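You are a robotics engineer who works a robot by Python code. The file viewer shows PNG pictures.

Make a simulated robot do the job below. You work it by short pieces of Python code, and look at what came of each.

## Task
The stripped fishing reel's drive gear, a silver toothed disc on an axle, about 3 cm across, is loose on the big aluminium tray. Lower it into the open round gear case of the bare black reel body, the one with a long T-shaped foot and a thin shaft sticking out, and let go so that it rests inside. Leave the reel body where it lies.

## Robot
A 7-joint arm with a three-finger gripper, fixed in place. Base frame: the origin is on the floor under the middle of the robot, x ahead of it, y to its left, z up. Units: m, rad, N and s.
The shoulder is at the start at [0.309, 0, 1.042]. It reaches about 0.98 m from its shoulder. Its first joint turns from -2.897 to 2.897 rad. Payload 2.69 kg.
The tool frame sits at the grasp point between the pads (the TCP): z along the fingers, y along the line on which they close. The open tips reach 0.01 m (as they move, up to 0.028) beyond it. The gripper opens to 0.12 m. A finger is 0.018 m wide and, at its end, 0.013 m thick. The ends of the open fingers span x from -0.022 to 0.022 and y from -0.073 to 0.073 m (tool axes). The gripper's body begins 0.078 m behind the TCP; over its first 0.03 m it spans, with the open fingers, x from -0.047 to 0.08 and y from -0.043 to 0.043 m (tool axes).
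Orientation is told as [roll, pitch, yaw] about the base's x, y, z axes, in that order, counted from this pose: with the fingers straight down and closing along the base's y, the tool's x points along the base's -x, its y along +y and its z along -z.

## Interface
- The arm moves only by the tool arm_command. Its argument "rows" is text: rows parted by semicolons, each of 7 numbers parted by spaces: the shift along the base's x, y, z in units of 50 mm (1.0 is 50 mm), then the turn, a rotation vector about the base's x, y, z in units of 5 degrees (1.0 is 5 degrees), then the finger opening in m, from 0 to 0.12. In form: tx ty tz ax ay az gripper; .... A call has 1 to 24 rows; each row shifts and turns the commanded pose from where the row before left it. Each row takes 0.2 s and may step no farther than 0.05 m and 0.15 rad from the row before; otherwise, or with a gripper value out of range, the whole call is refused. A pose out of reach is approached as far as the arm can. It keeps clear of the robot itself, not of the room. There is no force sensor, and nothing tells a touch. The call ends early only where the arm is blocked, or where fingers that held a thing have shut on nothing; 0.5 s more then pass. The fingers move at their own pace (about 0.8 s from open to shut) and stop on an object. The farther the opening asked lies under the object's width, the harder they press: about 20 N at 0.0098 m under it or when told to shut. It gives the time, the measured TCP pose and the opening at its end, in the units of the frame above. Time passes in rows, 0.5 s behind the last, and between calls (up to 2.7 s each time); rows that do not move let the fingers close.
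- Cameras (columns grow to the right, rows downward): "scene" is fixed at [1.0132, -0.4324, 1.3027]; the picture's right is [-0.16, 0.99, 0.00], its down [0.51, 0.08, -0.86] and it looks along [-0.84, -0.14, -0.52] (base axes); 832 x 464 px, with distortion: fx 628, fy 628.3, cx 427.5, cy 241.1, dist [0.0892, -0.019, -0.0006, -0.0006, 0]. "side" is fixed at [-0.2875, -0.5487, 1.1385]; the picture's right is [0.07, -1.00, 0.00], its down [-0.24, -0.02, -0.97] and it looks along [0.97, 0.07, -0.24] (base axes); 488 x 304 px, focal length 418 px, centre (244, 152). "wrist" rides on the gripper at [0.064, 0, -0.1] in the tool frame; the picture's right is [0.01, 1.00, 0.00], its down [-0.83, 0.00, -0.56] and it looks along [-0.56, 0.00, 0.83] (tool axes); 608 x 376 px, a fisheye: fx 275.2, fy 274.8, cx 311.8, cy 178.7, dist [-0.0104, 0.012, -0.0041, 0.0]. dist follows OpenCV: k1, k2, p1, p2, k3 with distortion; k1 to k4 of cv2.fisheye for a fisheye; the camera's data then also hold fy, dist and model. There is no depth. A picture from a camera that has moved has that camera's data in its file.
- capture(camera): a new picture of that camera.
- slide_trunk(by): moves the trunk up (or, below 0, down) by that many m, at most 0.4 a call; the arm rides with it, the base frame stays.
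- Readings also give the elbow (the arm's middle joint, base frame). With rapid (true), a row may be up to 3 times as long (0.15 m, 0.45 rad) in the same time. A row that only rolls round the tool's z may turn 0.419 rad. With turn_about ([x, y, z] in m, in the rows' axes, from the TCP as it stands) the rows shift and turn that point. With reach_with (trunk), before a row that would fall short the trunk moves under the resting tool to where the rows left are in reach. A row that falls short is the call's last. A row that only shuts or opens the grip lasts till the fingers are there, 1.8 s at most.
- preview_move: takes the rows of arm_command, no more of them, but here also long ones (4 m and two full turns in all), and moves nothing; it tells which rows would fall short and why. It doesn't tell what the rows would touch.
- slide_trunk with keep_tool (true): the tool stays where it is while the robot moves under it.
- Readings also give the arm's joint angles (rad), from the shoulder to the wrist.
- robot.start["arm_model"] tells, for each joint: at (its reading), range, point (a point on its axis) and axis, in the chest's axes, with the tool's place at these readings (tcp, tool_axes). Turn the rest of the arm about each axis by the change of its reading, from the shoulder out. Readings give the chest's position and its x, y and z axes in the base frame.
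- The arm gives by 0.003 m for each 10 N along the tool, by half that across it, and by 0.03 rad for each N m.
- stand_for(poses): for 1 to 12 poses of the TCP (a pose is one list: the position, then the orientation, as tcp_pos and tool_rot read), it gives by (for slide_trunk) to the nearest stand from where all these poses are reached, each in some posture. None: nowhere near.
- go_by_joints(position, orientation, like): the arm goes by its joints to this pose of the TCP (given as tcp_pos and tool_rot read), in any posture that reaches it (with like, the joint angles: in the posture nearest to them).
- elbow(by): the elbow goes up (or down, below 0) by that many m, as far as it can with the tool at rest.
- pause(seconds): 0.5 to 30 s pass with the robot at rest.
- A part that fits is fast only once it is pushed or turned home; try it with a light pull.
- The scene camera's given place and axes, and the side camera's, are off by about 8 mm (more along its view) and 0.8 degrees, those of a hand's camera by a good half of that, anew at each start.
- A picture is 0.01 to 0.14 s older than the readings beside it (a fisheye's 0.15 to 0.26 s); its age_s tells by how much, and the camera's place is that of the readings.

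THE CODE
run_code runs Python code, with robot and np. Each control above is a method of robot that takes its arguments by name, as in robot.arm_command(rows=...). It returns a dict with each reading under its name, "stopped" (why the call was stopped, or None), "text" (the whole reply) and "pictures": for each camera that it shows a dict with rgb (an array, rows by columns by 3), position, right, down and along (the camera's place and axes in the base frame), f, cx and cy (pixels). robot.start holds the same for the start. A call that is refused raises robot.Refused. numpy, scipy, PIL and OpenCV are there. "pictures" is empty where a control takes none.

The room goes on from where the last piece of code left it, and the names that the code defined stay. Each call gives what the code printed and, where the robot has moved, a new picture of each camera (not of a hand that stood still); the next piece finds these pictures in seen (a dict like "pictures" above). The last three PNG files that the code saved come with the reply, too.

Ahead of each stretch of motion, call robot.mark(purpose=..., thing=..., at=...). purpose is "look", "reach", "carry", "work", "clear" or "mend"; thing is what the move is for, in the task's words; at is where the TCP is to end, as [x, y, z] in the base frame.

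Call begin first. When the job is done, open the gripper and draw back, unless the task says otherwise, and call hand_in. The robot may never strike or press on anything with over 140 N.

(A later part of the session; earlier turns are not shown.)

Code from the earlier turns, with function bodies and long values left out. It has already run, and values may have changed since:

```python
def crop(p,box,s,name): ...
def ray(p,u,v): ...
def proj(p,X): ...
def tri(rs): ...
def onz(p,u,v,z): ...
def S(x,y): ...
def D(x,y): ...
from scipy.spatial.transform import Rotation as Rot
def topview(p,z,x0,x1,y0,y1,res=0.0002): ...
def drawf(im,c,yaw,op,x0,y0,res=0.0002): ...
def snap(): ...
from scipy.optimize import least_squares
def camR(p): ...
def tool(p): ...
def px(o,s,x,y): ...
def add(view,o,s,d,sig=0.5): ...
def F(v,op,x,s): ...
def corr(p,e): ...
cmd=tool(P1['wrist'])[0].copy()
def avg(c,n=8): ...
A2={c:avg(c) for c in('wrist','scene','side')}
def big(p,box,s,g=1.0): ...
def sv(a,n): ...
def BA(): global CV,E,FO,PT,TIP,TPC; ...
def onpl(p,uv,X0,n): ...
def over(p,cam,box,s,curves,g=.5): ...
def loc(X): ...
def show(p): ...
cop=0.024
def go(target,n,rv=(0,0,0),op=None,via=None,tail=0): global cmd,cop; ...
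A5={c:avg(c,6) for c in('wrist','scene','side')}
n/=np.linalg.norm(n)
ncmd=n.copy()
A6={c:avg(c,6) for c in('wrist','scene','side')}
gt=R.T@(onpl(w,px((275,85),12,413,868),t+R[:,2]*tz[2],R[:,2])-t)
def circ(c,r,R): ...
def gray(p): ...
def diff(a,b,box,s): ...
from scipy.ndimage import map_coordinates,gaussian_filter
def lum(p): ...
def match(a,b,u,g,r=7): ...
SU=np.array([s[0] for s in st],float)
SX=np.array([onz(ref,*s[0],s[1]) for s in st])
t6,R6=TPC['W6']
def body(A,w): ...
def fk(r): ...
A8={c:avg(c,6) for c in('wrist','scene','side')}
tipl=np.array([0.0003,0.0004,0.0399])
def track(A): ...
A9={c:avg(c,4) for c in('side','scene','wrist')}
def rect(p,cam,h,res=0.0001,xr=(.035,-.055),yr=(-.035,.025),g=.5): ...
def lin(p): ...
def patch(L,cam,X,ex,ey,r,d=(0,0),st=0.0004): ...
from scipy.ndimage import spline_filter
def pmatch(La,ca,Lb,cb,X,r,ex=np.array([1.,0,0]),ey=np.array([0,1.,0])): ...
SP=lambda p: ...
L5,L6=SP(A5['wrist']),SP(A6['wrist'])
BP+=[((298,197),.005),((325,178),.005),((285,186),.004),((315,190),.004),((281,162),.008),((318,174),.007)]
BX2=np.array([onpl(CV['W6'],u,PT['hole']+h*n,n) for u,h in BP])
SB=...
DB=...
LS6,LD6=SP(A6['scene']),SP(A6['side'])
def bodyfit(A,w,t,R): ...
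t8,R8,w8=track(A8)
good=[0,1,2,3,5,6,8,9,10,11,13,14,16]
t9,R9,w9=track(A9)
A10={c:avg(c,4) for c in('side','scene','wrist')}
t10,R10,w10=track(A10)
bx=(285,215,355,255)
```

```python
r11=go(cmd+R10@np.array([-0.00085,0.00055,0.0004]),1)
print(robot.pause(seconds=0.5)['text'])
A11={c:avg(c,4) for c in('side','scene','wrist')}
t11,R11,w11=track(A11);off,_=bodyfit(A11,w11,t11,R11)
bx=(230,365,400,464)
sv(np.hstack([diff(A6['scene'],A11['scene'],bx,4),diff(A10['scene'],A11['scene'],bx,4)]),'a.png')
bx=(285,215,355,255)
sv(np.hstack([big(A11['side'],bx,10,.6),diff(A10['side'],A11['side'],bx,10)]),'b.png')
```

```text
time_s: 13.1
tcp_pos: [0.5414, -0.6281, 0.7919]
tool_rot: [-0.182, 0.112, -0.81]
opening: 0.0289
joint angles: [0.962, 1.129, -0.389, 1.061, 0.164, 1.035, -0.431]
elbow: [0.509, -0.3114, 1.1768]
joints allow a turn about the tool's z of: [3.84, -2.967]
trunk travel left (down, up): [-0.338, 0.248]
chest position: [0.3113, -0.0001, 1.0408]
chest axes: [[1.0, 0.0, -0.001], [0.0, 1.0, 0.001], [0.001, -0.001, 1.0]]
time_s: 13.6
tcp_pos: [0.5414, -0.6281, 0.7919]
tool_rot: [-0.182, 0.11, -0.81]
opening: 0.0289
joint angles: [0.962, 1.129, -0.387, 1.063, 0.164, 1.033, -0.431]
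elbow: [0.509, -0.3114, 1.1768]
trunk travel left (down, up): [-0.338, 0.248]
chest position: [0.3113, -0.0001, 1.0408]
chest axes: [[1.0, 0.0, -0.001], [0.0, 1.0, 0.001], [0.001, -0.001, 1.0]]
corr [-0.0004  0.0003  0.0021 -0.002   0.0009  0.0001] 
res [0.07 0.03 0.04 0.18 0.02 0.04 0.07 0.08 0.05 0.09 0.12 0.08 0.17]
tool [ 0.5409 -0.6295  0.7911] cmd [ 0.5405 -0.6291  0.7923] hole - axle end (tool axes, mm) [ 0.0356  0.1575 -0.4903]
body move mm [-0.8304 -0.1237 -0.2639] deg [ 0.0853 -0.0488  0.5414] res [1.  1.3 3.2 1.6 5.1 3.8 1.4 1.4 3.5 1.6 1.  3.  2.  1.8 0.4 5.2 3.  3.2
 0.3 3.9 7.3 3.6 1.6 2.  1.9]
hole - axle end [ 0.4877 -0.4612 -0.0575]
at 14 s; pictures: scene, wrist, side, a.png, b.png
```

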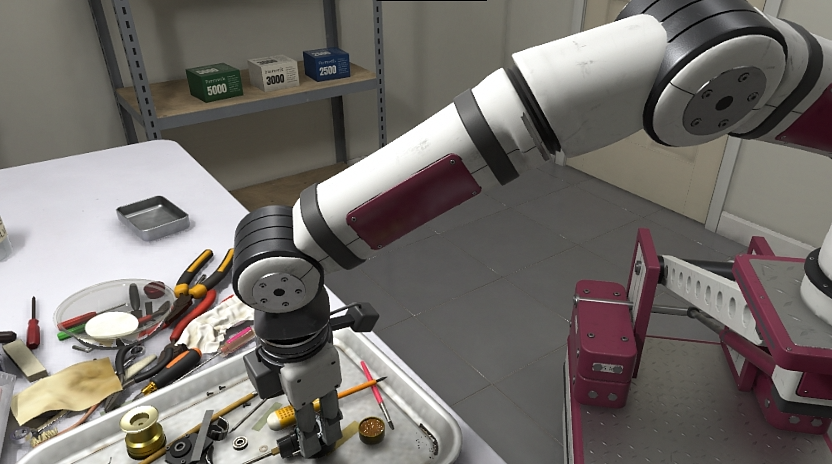

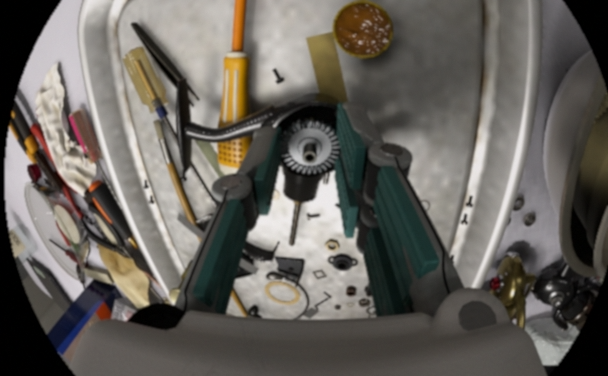

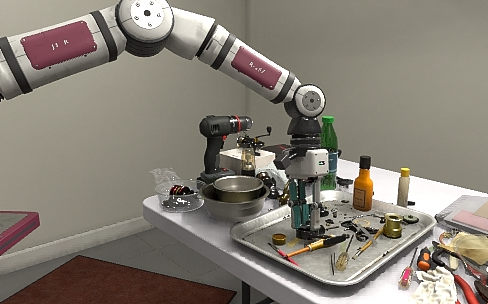

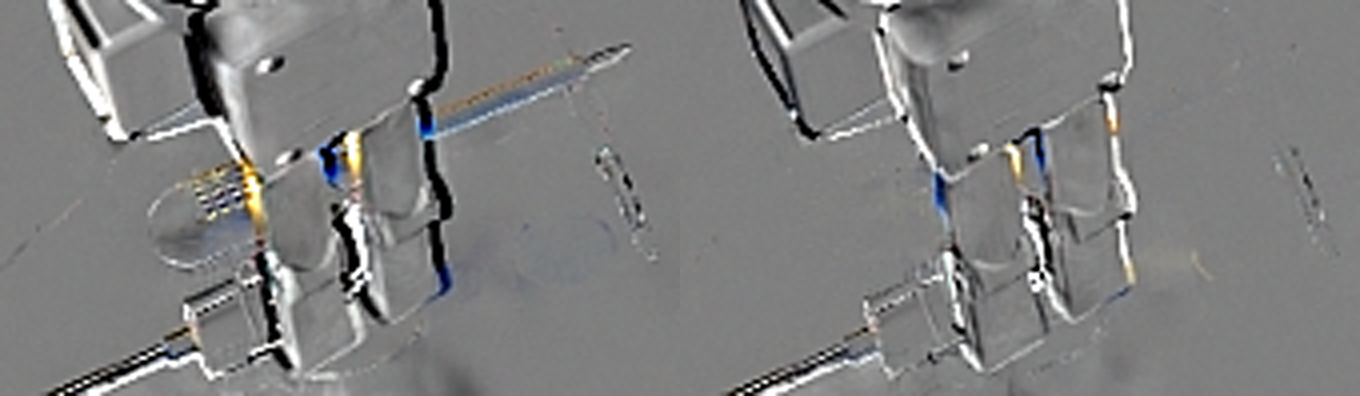

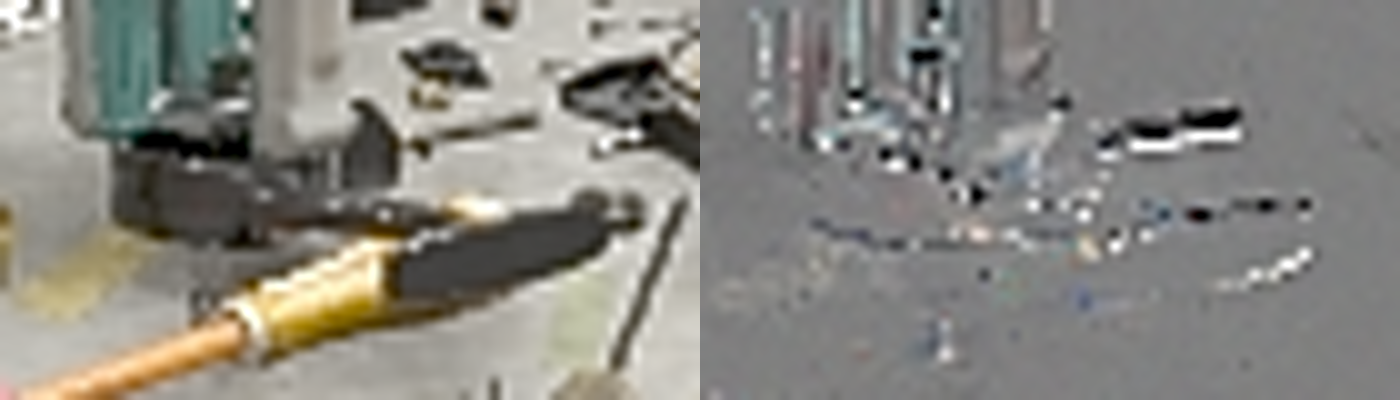

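```python
def ringfit(p,cam,C,nv,Rm,r0,box=None,mask=None,ss=6):
    u0=proj(cam,C)[0];h=16;x0,y0=int(u0[0])-h,int(u0[1])-h
    I=(p['f32'][y0:y0+2*h,x0:x0+2*h].mean(2)/255)
    a=(np.arange(2*h*ss)+.5)/ss-.5
    ex=np.cross(nv,[0,1,0]);ex/=np.linalg.norm(ex);ey=np.cross(nv,ex)
    J=np.stack([(proj(cam,C+e*.002)[0]-proj(cam,C-e*.002)[0])/4 for e in(ex,ey)],1);Ji=np.linalg.inv(J)
    UU,VV=np.meshgrid(a+x0-u0[0],a+y0-u0[1]);PX=Ji[0,0]*UU+Ji[0,1]*VV;PY=Ji[1,0]*UU+Ji[1,1]*VV
    dn=lambda A:A.reshape(2*h,ss,2*h,ss).mean((1,3))
    m=dn(np.hypot(PX,PY))<Rm
    if mask is not None:m&=mask(dn(UU),dn(VV))
    out=[]
    for gam in(1,2.2):
        def mod(x):
            r=np.hypot(PX-x[0],PY-x[1]);s=lambda q:1/(1+np.exp(-np.clip((r-q)/.05,-50,50)))
            A=x[4]+(x[5]-x[4])*s(x[2])+(x[6]-x[5])*s(x[3])
            return np.clip(dn(gaussian_filter(A,abs(x[7])*ss)),1e-5,None)**(1/gam)
        s=least_squares(lambda x:(mod(x)-I)[m],[0,0,*r0,.02,.7,.1,.7],diff_step=1e-3,x_scale=1)
        print(' gam',gam,'c',s.x[:2],'dia',2*s.x[2:4],'lev',s.x[4:],'rms',round(np.sqrt(np.mean(s.fun**2)),4))
print('bearing wrist');ringfit(A5['wrist'],CV['W5'],PT['hole']+1e-5,n,8.3,(3.5,6.5),mask=lambda u,v:v<7)
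print('bearing scene');ringfit(A2['scene'],CV['S'],PT['hole'],n,8,(3.5,6.5))
t,R=TPC['W5'];print('axle top');ringfit(A5['wrist'],CV['W5'],t+R@gt,n,4.6,(2,3.1),mask=lambda u,v:v>0)
L=A5['wrist']['f32'].mean(2)
for y in(147,148,149):print(np.round(L[y,299:322]))
print(np.round(L[103:117,302:317]))
sv(np.hstack([big(A5['wrist'],(294,94,324,124),20,.45),big(A2['wrist'],(239,221,269,251),20,.45),big(A2['scene'],(300,421,330,451),20,.45)]),'a.png')
```

```text
bearing wrist
 gam 1 c [-0.0236  0.1251] dia [ 6.8402 13.3255] lev [0.0469 0.8967 0.1516 1.0764] rms 0.0402
 gam 2.2 c [-0.0268  0.1255] dia [ 7.7351 12.5412] lev [0.0012 0.7862 0.0209 0.903 ] rms 0.0397
bearing scene
 gam 1 c [-0.0678  0.5381] dia [ 7.3787 12.9442] lev [0.019  0.9117 0.0649 0.0191] rms 0.0741
 gam 2.2 c [-0.0605  0.5342] dia [ 8.0372 12.4494] lev [-0.0005  0.8798 -0.032   0.1799] rms 0.0801
axle top
 gam 1 c [-0.2325 -0.1681] dia [3.8455 6.4071] lev [0.0222 0.496  0.7916 1.1335] rms 0.0528
 gam 2.2 c [-0.2904 -0.1125] dia [6.026  6.0194] lev [-0.0124  0.1991  0.6292  1.6959] rms 0.0531
[169. 180. 177. 157. 122.  75.  45.  42.  49.  54.  56.  52.  43.  32.
  21.  21.  45.  87. 124. 138. 136. 122. 118.]
[177. 186. 180. 155. 112.  66.  41.  42.  49.  54.  56.  52.  43.  32.
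  20.  18.  42.  90. 131. 147. 144. 129. 125.]
[179. 189. 184. 155. 108.  61.  40.  43.  49.  55.  57.  53.  44.  32.
  20.  16.  42.  96. 142. 157. 152. 137. 133.]
[[156. 195. 215. 222. 224. 223. 222. 223. 224. 225. 224. 216. 191. 149.
   99.]
 [200. 227. 231. 217. 198. 186. 181. 182. 185. 193. 209. 221. 215. 186.
  140.]
 [226. 235. 221. 188. 149. 120. 110. 110. 116. 134. 168. 201. 213. 202.
  171.]
 [234. 226. 191. 142.  92.  57.  43.  43.  49.  73. 116. 161. 191. 202.
  190.]
 [234. 211. 156.  94.  47.  23.  16.  16.  18.  33.  68. 117. 163. 193.
  198.]
 [232. 200. 133.  63.  23.  15.  16.  17.  15.  16.  39.  89. 146. 185.
  199.]
 [231. 197. 127.  54.  16.  13.  16.  16.  15.  12.  31.  82. 141. 183.
  199.]
 [232. 199. 131.  61.  20.  11.  12.  13.  11.  12.  34.  87. 147. 188.
  203.]
 [233. 208. 152.  89.  42.  18.  11.   9.  12.  24.  57. 109. 163. 198.
  205.]
 [231. 223. 187. 134.  85.  52.  31.  26.  37.  62. 101. 148. 187. 204.
  198.]
 [218. 230. 216. 183. 142. 106.  83.  79.  91. 118. 154. 188. 205. 201.
  178.]
 [188. 219. 228. 217. 194. 168. 153. 151. 159. 176. 200. 214. 210. 185.
  146.]
 [143. 186. 216. 226. 220. 211. 207. 209. 210. 214. 220. 217. 194. 154.
  109.]
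 [ 96. 140. 182. 205. 212. 215. 222. 224. 221. 214. 205. 188. 155. 110.
   70.]]
at 14 s; pictures: a.png
```

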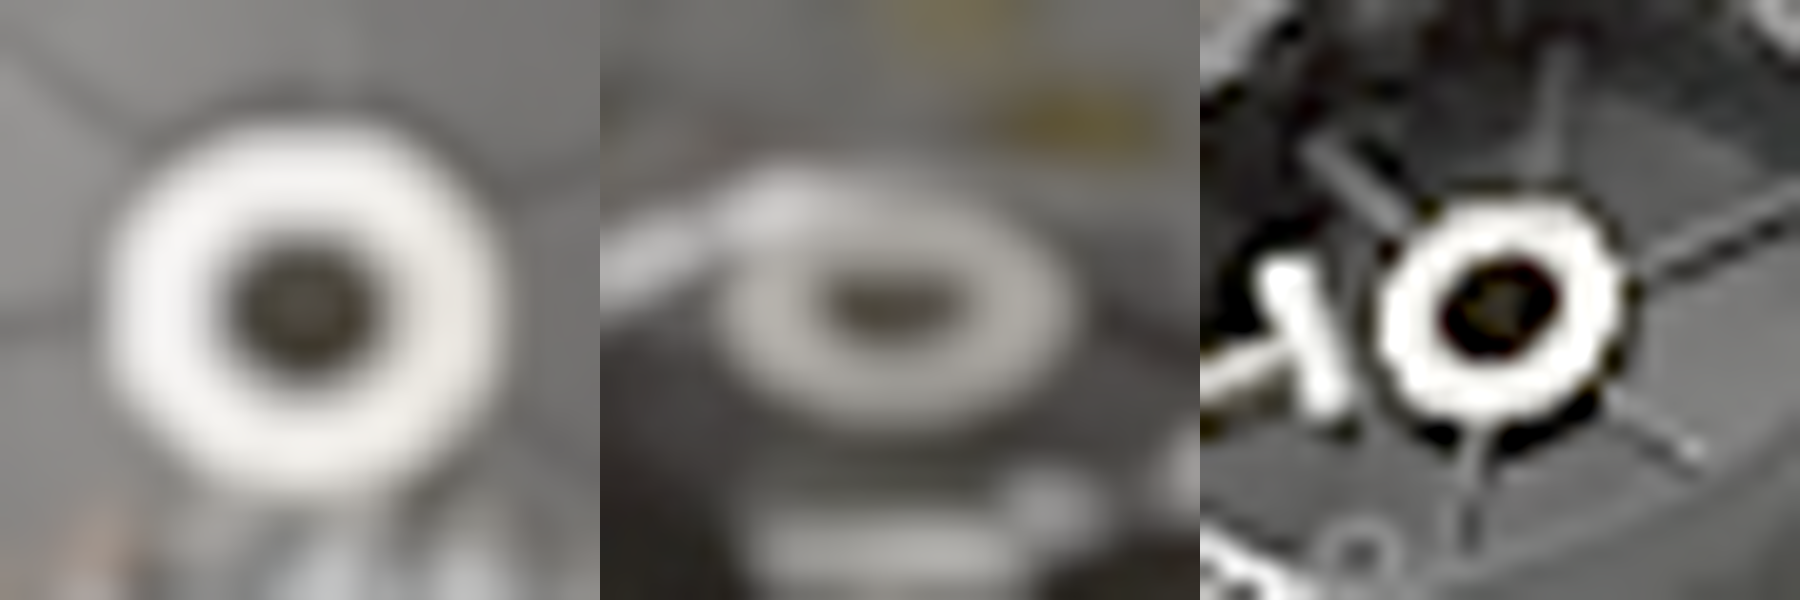

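```python
def look():
    A={c:avg(c,4) for c in('side','scene','wrist')}
    t,R,w=track(A);off,e=bodyfit(A,w,t,R)
    v,_=match(A10['side'],A['side'],(337,227),(337,227),3);print('shaft tip in side px',v-(337,227))
    v,_=match(A6['wrist'],A['wrist'],(309,157),(309,157),5);print('gear in hand px',v-(309,157))
    bx=(230,365,400,464)
    sv(np.hstack([big(A['scene'],bx,4,.7),diff(A10['scene'],A['scene'],bx,4)]),'a.png')
    bx=(285,215,355,255)
    sv(np.hstack([big(A['side'],bx,10,.6),diff(A10['side'],A['side'],bx,10)]),'b.png')
    return A,t,R,w,off
r12=go(cmd+R11@np.array([0.00035,-0.00055,0.0001]),1)
robot.pause(seconds=0.7)
A12,t12,R12,w12,off=look()
```

```text
time_s: 13.8
tcp_pos: [0.5414, -0.6281, 0.7919]
tool_rot: [-0.182, 0.11, -0.81]
opening: 0.0289
joint angles: [0.962, 1.129, -0.387, 1.061, 0.164, 1.033, -0.431]
elbow: [0.509, -0.3114, 1.1768]
joints allow a turn about the tool's z of: [3.84, -2.967]
trunk travel left (down, up): [-0.338, 0.248]
chest position: [0.3113, -0.0001, 1.0408]
chest axes: [[1.0, 0.0, -0.001], [0.0, 1.0, 0.001], [0.001, -0.001, 1.0]]
corr [-0.0005  0.0002  0.002  -0.0023  0.0007  0.0001] 
res [0.1  0.07 0.03 0.17 0.02 0.05 0.06 0.09 0.04 0.07 0.07 0.1  0.2 ]
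tool [ 0.5409 -0.6296  0.791 ] cmd [ 0.5399 -0.6292  0.7923] hole - axle end (tool axes, mm) [ 0.1083  0.1727 -0.5054]
body move mm [-0.831  -0.1392 -0.2979] deg [ 0.0849 -0.0523  0.5182] res [1.2 2.  3.1 1.5 5.1 3.8 1.4 1.3 3.3 1.3 0.9 2.2 1.6 1.8 0.3 5.4 3.  2.7
 0.3 3.8 7.4 3.6 1.4 2.2 1.9]
hole - axle end [ 0.546  -0.4512 -0.0385]
shaft tip in side px [ 0.0268 -0.7393]
gear in hand px [-0.0148  0.0017]
at 15 s; pictures: scene, wrist, side, a.png, b.png
```

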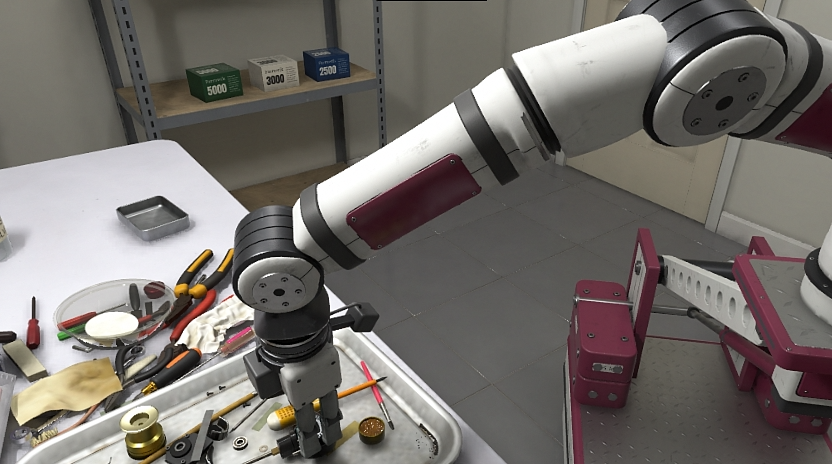

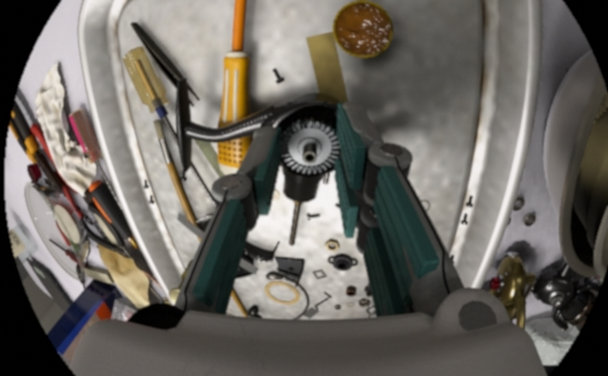

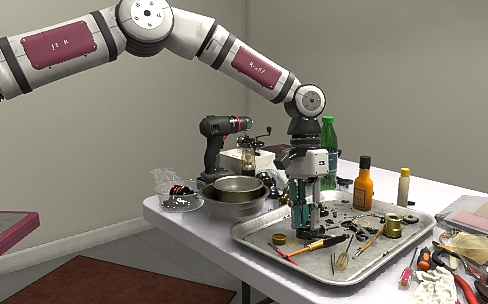

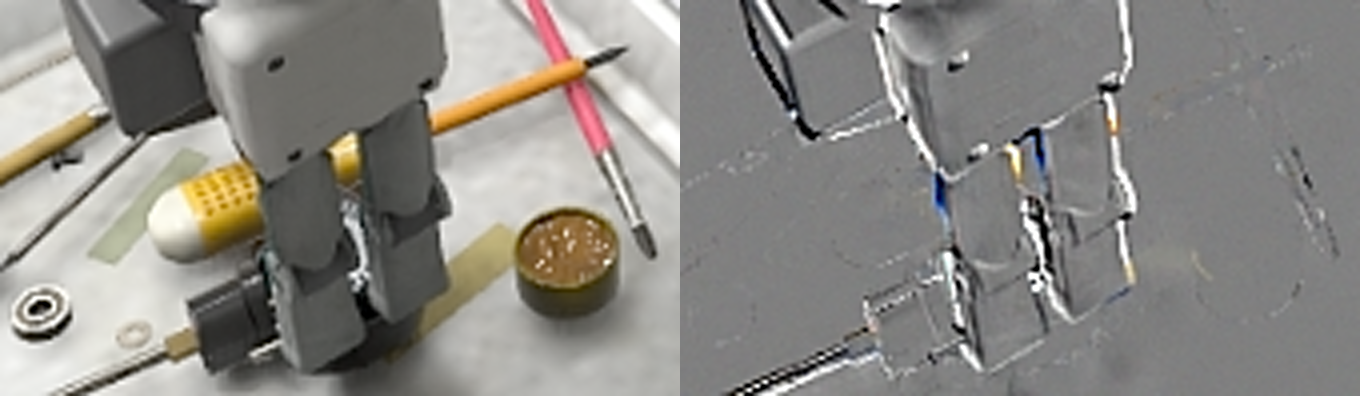

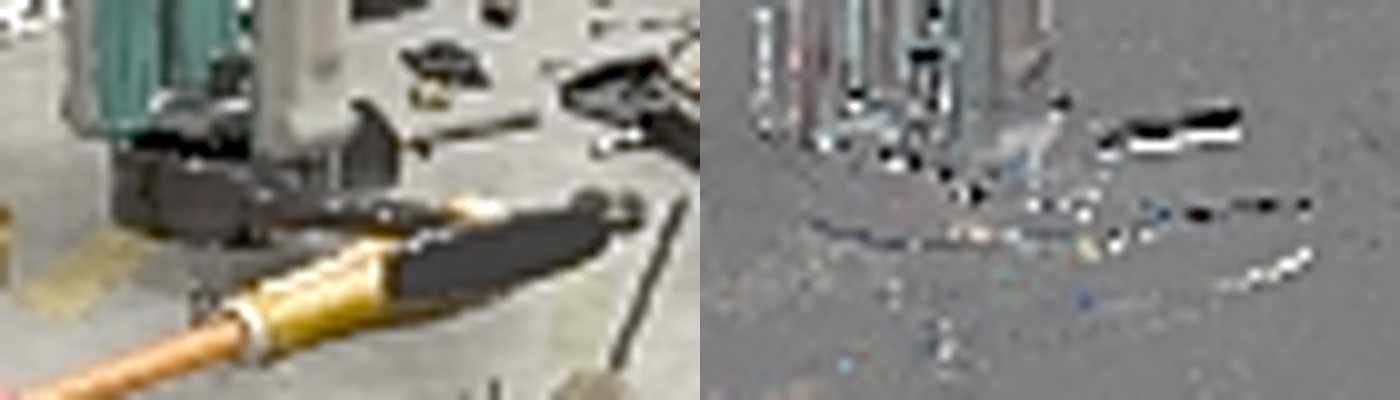

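```python
def rows(ds,R):
    global cmd
    out=[]
    for d in ds:
        v=R@np.array(d)*1e-3;cmd=cmd+v;out.append(' '.join(f"{a:.5f}" for a in v/.05)+f" 0 0 0 {cop:.4f}")
    r=robot.arm_command(rows='; '.join(out));print(r['text']);return r
r13=rows([(0.38,-0.48,-1.5),(0,0,1.5)],R12)
robot.pause(seconds=0.5)
A13,t13,R13,w13,off=look()
```

```text
time_s: 15.1
tcp_pos: [0.5399, -0.6285, 0.7937]
tool_rot: [-0.182, 0.11, -0.81]
opening: 0.0289
joint angles: [0.963, 1.126, -0.389, 1.066, 0.164, 1.031, -0.433]
elbow: [0.5074, -0.3128, 1.1764]
joints allow a turn about the tool's z of: [3.84, -2.967]
trunk travel left (down, up): [-0.338, 0.248]
chest position: [0.3113, -0.0001, 1.0408]
chest axes: [[1.0, 0.0, -0.001], [0.0, 1.0, 0.0011], [0.001, -0.0011, 1.0]]
corr [-0.0006 -0.0001  0.0028 -0.0013  0.0024 -0.0004] 
res [0.08 0.04 0.01 0.23 0.06 0.04 0.11 0.13 0.02 0.06 0.02 0.07 0.22]
tool [ 0.5398 -0.6296  0.7918] cmd [ 0.5393 -0.6293  0.7925] hole - axle end (tool axes, mm) [-0.7231  1.1187 -0.0357]
body move mm [-0.7393 -0.1864 -0.0923] deg [0.3801 0.0044 0.3454] res [1.  2.1 2.7 1.4 4.2 2.7 1.  1.5 2.2 1.9 1.6 1.6 0.5 3.4 0.5 4.3 2.9 2.6
 0.4 2.3 4.7 2.7 0.3 2.5 1.6]
hole - axle end [-0.36    0.4896  0.2137]
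shaft tip in side px [ 0.0123 -0.4512]
gear in hand px [-0.0197 -0.0035]
at 16 s; pictures: scene, wrist, side, a.png, b.png
```

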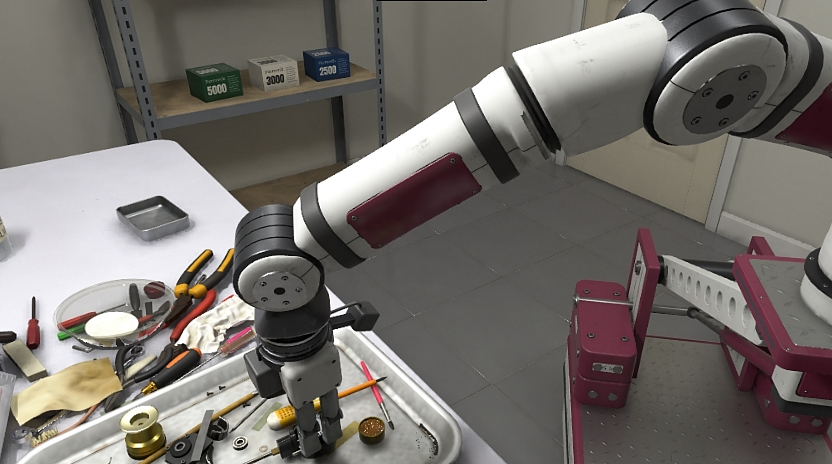

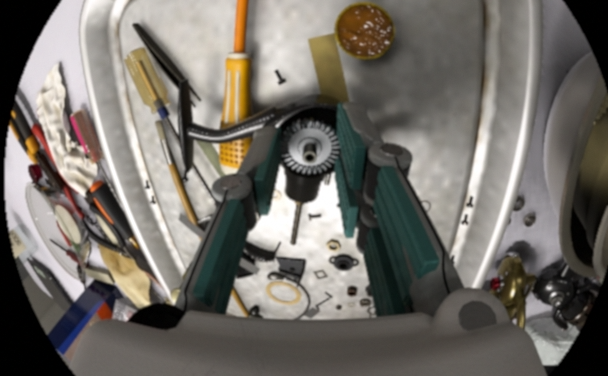

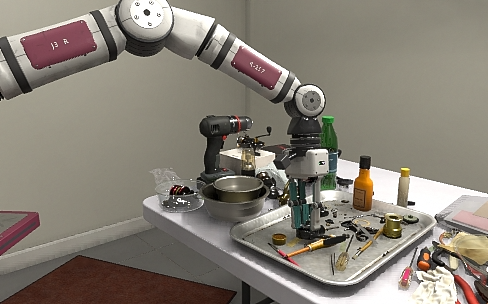

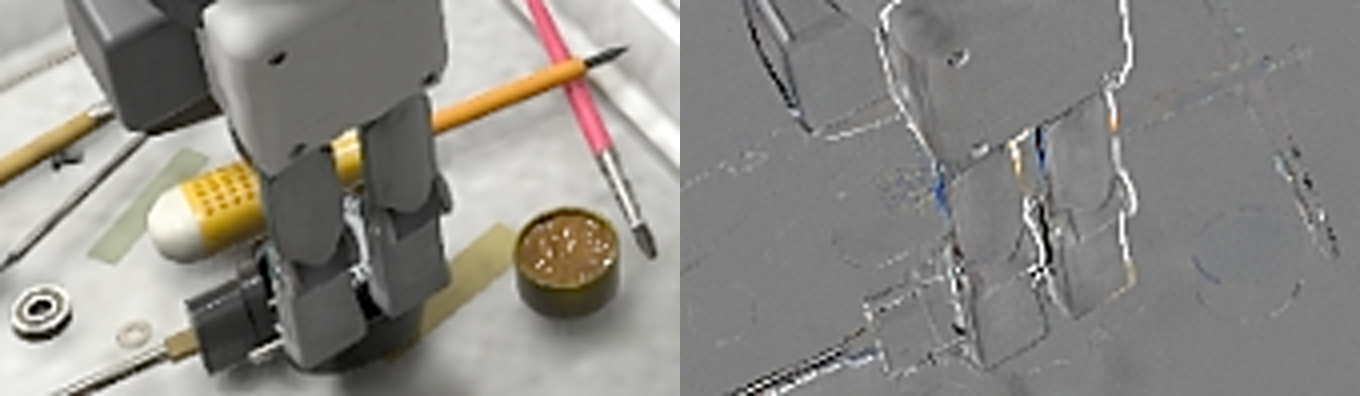

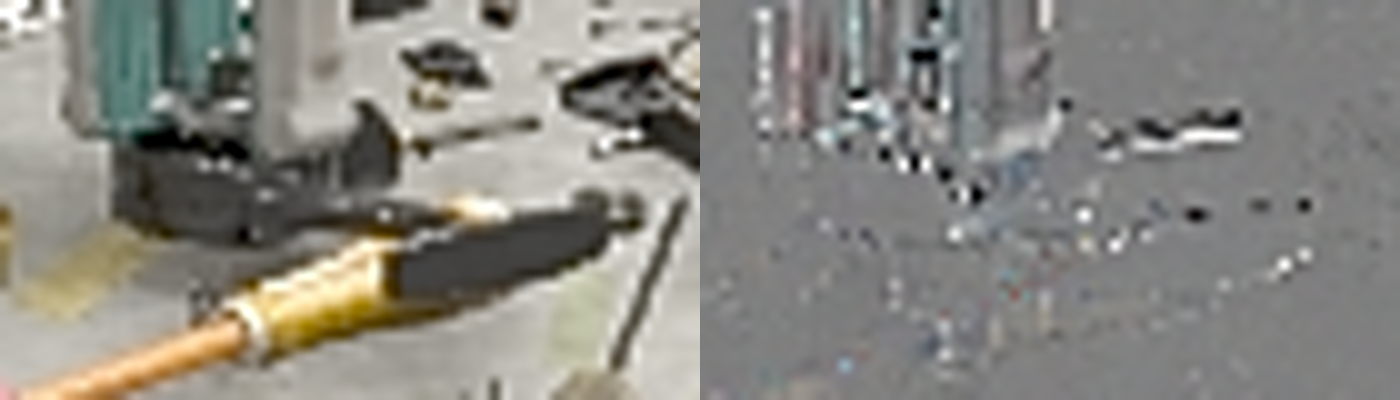

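```python
r14=rows([(-0.42,0.48,-1.4),(0,0,1.8)],R13)
robot.pause(seconds=0.5)
A14,t14,R14,w14,off=look()
```

```text
time_s: 16.3
tcp_pos: [0.5401, -0.6282, 0.7937]
tool_rot: [-0.182, 0.11, -0.81]
opening: 0.0289
joint angles: [0.962, 1.126, -0.389, 1.066, 0.164, 1.031, -0.433]
elbow: [0.5082, -0.3101, 1.1772]
joints allow a turn about the tool's z of: [3.84, -2.967]
trunk travel left (down, up): [-0.338, 0.248]
chest position: [0.3113, -0.0001, 1.0408]
chest axes: [[1.0, 0.0, -0.001], [0.0, 1.0, 0.0011], [0.001, -0.0011, 1.0]]
corr [-0.0005 -0.0001  0.0029 -0.0014  0.002  -0.0007] 
res [0.09 0.04 0.03 0.24 0.04 0.03 0.08 0.14 0.04 0.17 0.05 0.12 0.19]
tool [ 0.5398 -0.6294  0.7918] cmd [ 0.5398 -0.6293  0.7919] hole - axle end (tool axes, mm) [-0.9047  1.019   0.0043]
body move mm [-0.7337 -0.2439 -0.1711] deg [ 0.295  -0.0004  0.3533] res [0.9 1.2 2.4 1.2 4.8 3.6 1.8 1.7 2.6 1.6 0.8 2.  0.7 3.1 0.4 4.1 2.2 2.9
 0.3 2.5 4.9 2.8 0.6 2.2 1.7]
hole - axle end [-0.5953  0.3681  0.3325]
shaft tip in side px [ 0.0136 -0.4122]
gear in hand px [-0.0128 -0.0053]
at 17 s; pictures: scene, wrist, side, a.png, b.png
```

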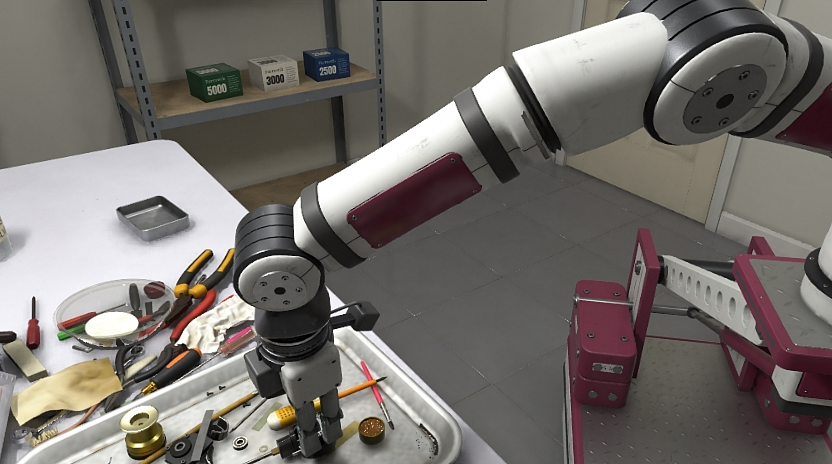

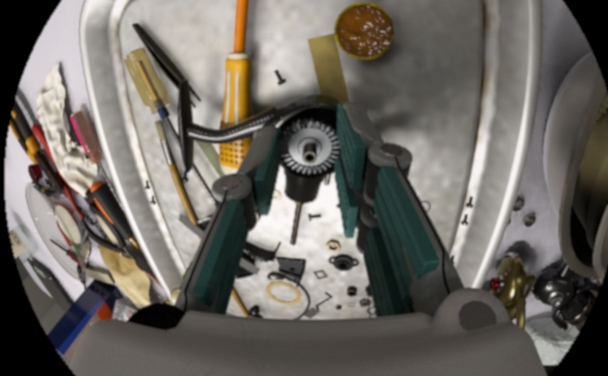

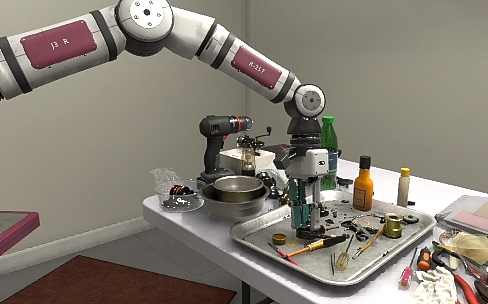

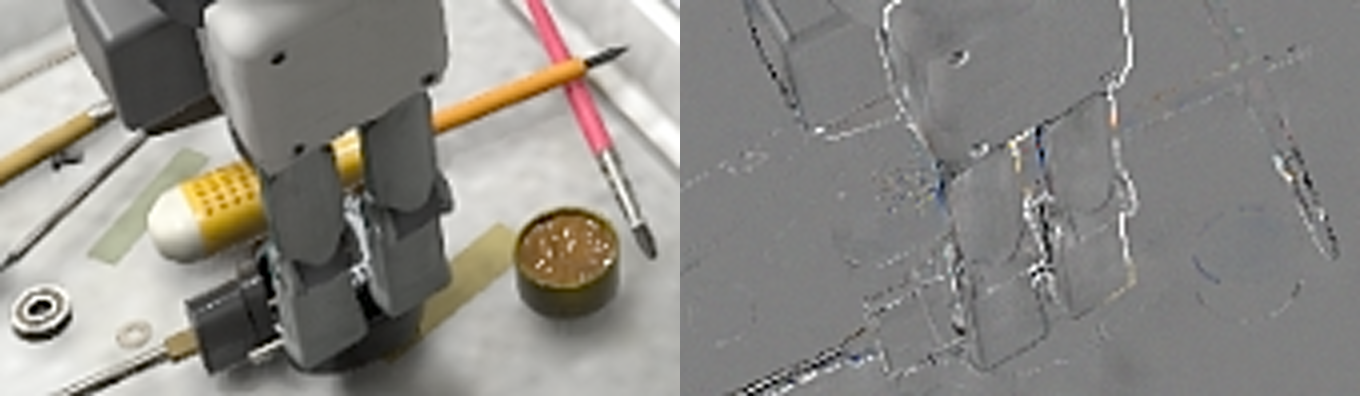

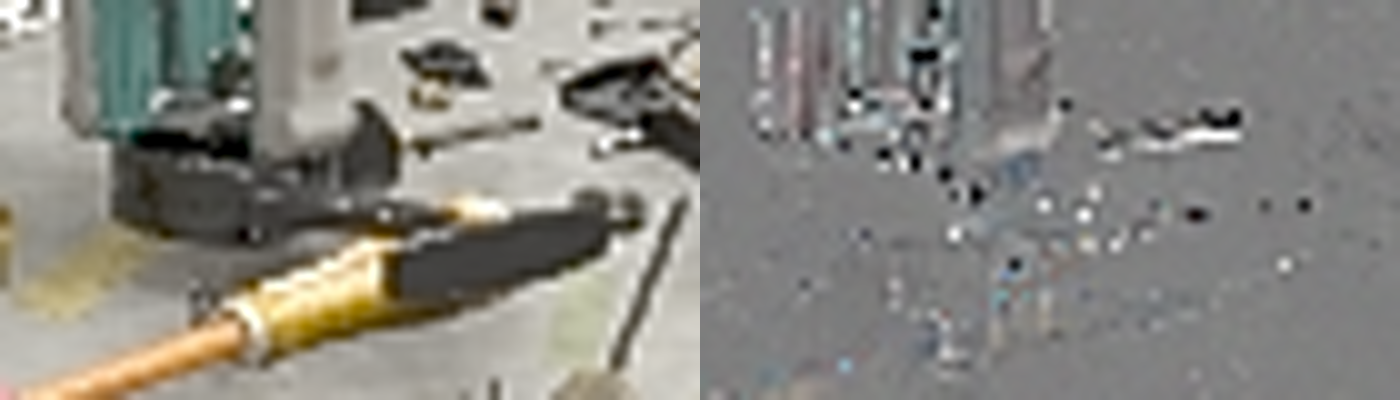

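```python
def bodyobs(A,w):
    ob=[];Lw,Ls,Ld=SP(A['wrist']),SP(A['scene']),SP(A['side'])
    for X in BX2:ob.append((w,X,*pmatch(L6,CV['W6'],Lw,w,X,.0025,R6[:,0],R6[:,1])))
    for X in SB:ob.append((CV['S'],X,*pmatch(LS6,CV['S'],Ls,CV['S'],X,.004,CV['S']['right'],CV['S']['down'])))
    for X in DB:ob.append((CV['D'],X,*pmatch(LD6,CV['D'],Ld,CV['D'],X,.006,CV['D']['right'],CV['D']['down'])))
    return ob
O=[bodyobs(A,w) for A,w in[(A10,w10),(A14,w14),(A12,w12)]]
for i in range(len(O[0])):
    print(i,np.round(1000*R6.T@(O[0][i][1]-PT['hole'])),[(list(map(float,np.round(o[i][3],2))),float(round(o[i][4],2))) for o in O])
H=PT['hole']
for ob,(t,R) in zip(O,[(t10,R10),(t14,R14),(t12,R12)]):
    Js=[];ds=[]
    for c,X,u,d,e,W in ob:
        Jp=np.stack([(proj(c,X+v*5e-4)[0]-proj(c,X-v*5e-4)[0]) for v in np.eye(3)],1)
        r=(X-H)*1000;Jb=np.hstack([np.eye(3),np.stack([np.cross(v,r) for v in np.eye(3)],1)*np.pi/180])
        Js.append(W@Jp@Jb);ds.append(W@d)
    wt=np.ones(len(Js))
    for it in range(30):
        x=np.linalg.lstsq(np.vstack([j*a for j,a in zip(Js,wt)]),np.concatenate([d*a for d,a in zip(ds,wt)]),rcond=None)[0]
        rs=np.array([np.linalg.norm(j@x-d) for j,d in zip(Js,ds)]);wt=(1+rs**2)**-.5
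    print(x,np.round(rs,1),'\noff',1000*(R.T@(H+x[:3]/1000-t)-tipl))
```

```text
0 [ 15. -19.  -1.] [([-1.68, -0.26], 0.1), ([-1.8, -0.58], 0.11), ([-1.69, -1.04], 0.09)]
1 [  4. -70.  -2.] [([-0.78, -0.09], 0.03), ([-0.88, -0.03], 0.03), ([-1.07, -0.03], 0.05)]
2 [ 34. -67.  -4.] [([0.37, -1.43], 0.27), ([-0.38, -1.01], 0.21), ([0.13, -1.17], 0.22)]
3 [-21. -77.  -2.] [([-0.62, -0.21], 0.08), ([-0.67, 0.14], 0.08), ([-0.7, 0.13], 0.11)]
4 [-88. -14.   0.] [([-0.32, -0.26], 0.11), ([-0.2, 0.35], 0.06), ([-0.04, 1.27], 0.11)]
5 [-62.  -9.   0.] [([0.17, -3.76], 0.08), ([-0.69, 1.18], 0.04), ([-0.56, 1.81], 0.06)]
6 [ -2. -53.  -2.] [([-0.5, -0.41], 0.1), ([-0.3, -0.4], 0.11), ([-0.33, -0.41], 0.1)]
7 [ 11. -31.  -1.] [([-0.15, -0.94], 0.32), ([-0.9, -0.83], 0.29), ([-1.02, -0.9], 0.26)]
8 [19.  5.  8.] [([-0.05, -0.9], 0.05), ([-0.03, -0.95], 0.09), ([-0.03, -1.12], 0.08)]
9 [-45.  -7.  -5.] [([-0.6, -0.53], 0.11), ([-0.7, -0.25], 0.11), ([-0.49, -0.26], 0.17)]
10 [-30.   9.  -5.] [([-1.09, -0.61], 0.09), ([-0.87, -0.77], 0.07), ([-0.76, -1.05], 0.11)]
11 [-37. -15.  -4.] [([-0.75, -0.42], 0.03), ([-0.85, -0.55], 0.02), ([-0.69, -0.27], 0.04)]
12 [-40.   4.  -4.] [([-0.92, -0.4], 0.03), ([-0.81, -0.43], 0.02), ([-0.51, -0.28], 0.05)]
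13 [-18. -16.  -8.] [([-1.74, -2.06], 0.27), ([1.81, 2.79], 0.25), ([-1.16, -1.84], 0.25)]
14 [-26.   5.  -7.] [([-1.04, -0.89], 0.17), ([-0.64, -0.87], 0.19), ([-0.53, -1.47], 0.17)]
15 [-47. -10.   0.] [([0.37, -0.63], 0.24), ([0.34, -0.77], 0.22), ([0.21, -0.96], 0.21)]
16 [-37. -17.  -3.] [([0.21, -0.48], 0.16), ([0.28, -0.59], 0.15), ([0.49, -0.75], 0.15)]
17 [-41.   3.   0.] [([0.12, -0.61], 0.09), ([0.16, -0.74], 0.09), ([0.17, -0.87], 0.12)]
18 [-65. -12.   0.] [([0.0, -0.0], 0.27), ([0.0, -0.0], 0.42), ([0.0, -0.0], 0.66)]
19 [-30.   7.  -3.] [([0.29, -0.57], 0.34), ([0.63, -0.79], 0.32), ([0.73, -0.89], 0.28)]
20 [-89. -12.   0.] [([-0.06, 0.0], 0.14), ([-0.08, -0.5], 0.35), ([-0.13, -0.84], 0.32)]
21 [-53.  -2.   0.] [([0.04, 0.13], 0.12), ([-0.01, -0.0], 0.07), ([-0.05, -0.09], 0.08)]
22 [ 6. 27.  7.] [([0.09, 0.32], 0.11), ([0.08, 0.32], 0.11), ([0.07, 0.63], 0.14)]
23 [-23. -78.  -1.] [([0.17, -0.02], 0.21), ([0.21, 0.01], 0.2), ([0.13, 0.04], 0.17)]
24 [ 34. -69.  -1.] [([0.16, 0.21], 0.17), ([0.16, 0.25], 0.18), ([0.13, 0.3], 0.2)]
[-0.7548 -0.2791  0.0873  0.7008 -0.0275  0.2771] [0.4 0.3 3.2 1.4 2.1 3.2 1.9 1.2 4.3 1.2 0.9 0.6 0.6 2.3 0.3 2.5 1.5 1.5
 0.5 0.6 5.3 1.  1.6 3.6 2.1] 
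off [-0.6764 -0.2412  0.5796]
[-0.7741 -0.2203  0.0027  0.5033  0.0414  0.3454] [0.6 0.7 2.8 1.1 5.6 3.8 1.9 1.6 2.6 1.9 0.5 1.7 0.7 3.2 0.6 3.9 2.  2.4
 0.4 2.  5.3 3.  1.1 2.5 1.8] 
off [-0.5316  0.3252  0.1696]
[-0.9157 -0.0799 -0.47   -0.157   0.2894  0.4924] [1.  1.1 3.2 0.7 5.9 4.1 0.8 0.6 3.4 2.  1.5 2.8 2.4 1.8 0.2 5.6 2.8 3.
 0.4 4.8 8.2 5.  0.6 0.8 1.4] 
off [ 0.6281 -0.4386  0.1443]
at 17 s; pictures: none, as the robot has not moved
```

```python
def rows2(ds,R):
    global cmd,ncmd
    out=[];piv=R@tipl;arm=-piv.copy();P_=cmd+piv
    for d,a in ds:
        v=R@np.array(d)*1e-3;ab=R@np.array(a,float);Q=Rot.from_rotvec(np.radians(ab)).as_matrix()
        P_=P_+v;arm=Q@arm;ncmd=Q@ncmd
        out.append(' '.join(f"{x:.5f}" for x in[*(v/.05),*(ab/5)])+f" {cop:.4f}")
    r=robot.arm_command(rows='; '.join(out),turn_about=[float(x) for x in piv]);cmd=P_+arm;print(r['text']);return r
u=np.array([-.78,.62,0]);u/=np.linalg.norm(u);zz=np.array([0,0,1.]);a=np.cross(u,zz);O3=np.zeros(3)
robot.mark(purpose="work",thing="drive gear",at=list(map(float,PT['hole']+n*0.038)))
r15=rows2([(-.5*u-.3*zz,4*a),(1.0*u+.6*zz,O3),(1.0*u+.3*zz,O3)],R14)
robot.pause(seconds=0.5)
A15,t15,R15,w15,off=look()
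sv(big(A15['wrist'],(255,75,365,215),8,.45),'c.png')
```

```text
time_s: 17.7
tcp_pos: [0.5445, -0.6293, 0.7938]
tool_rot: [-0.223, 0.163, -0.823]
opening: 0.0289
joint angles: [0.939, 1.169, -0.417, 0.991, 0.136, 1.105, -0.387]
elbow: [0.5156, -0.3133, 1.1633]
joints allow a turn about the tool's z of: [3.665, -2.967]
trunk travel left (down, up): [-0.338, 0.248]
chest position: [0.3111, 0.0001, 1.0408]
chest axes: [[1.0, 0.0, -0.0009], [0.0, 1.0, 0.0009], [0.0009, -0.0009, 1.0]]
corr [-0.0002 -0.0009  0.0017 -0.0034  0.0001 -0.0008] 
res [0.11 0.04 0.07 0.2  0.07 0.17 0.21 0.03 0.04 0.23 0.07 0.11 0.18]
tool [ 0.5439 -0.63    0.7915] cmd [ 0.5439 -0.6299  0.7904] hole - axle end (tool axes, mm) [0.4109 0.1307 0.6317]
body move mm [-0.1477 -0.0984 -0.1765] deg [0.0022 0.0049 0.0015] res [ 0.3  1.1  7.9  4.8 10.   6.2 10.5  2.1  3.5  1.3  1.3  2.7  1.   1.
  0.8  5.   3.5  4.9  0.   3.1  1.   1.9  1.8  0.6  7.2]
hole - axle end [ 0.4113 -0.0007  0.8448]
shaft tip in side px [ 0.0784 -0.0198]
gear in hand px [-0.1493 -0.1228]
at 18 s; pictures: scene, wrist, side, a.png, b.png, c.png
```

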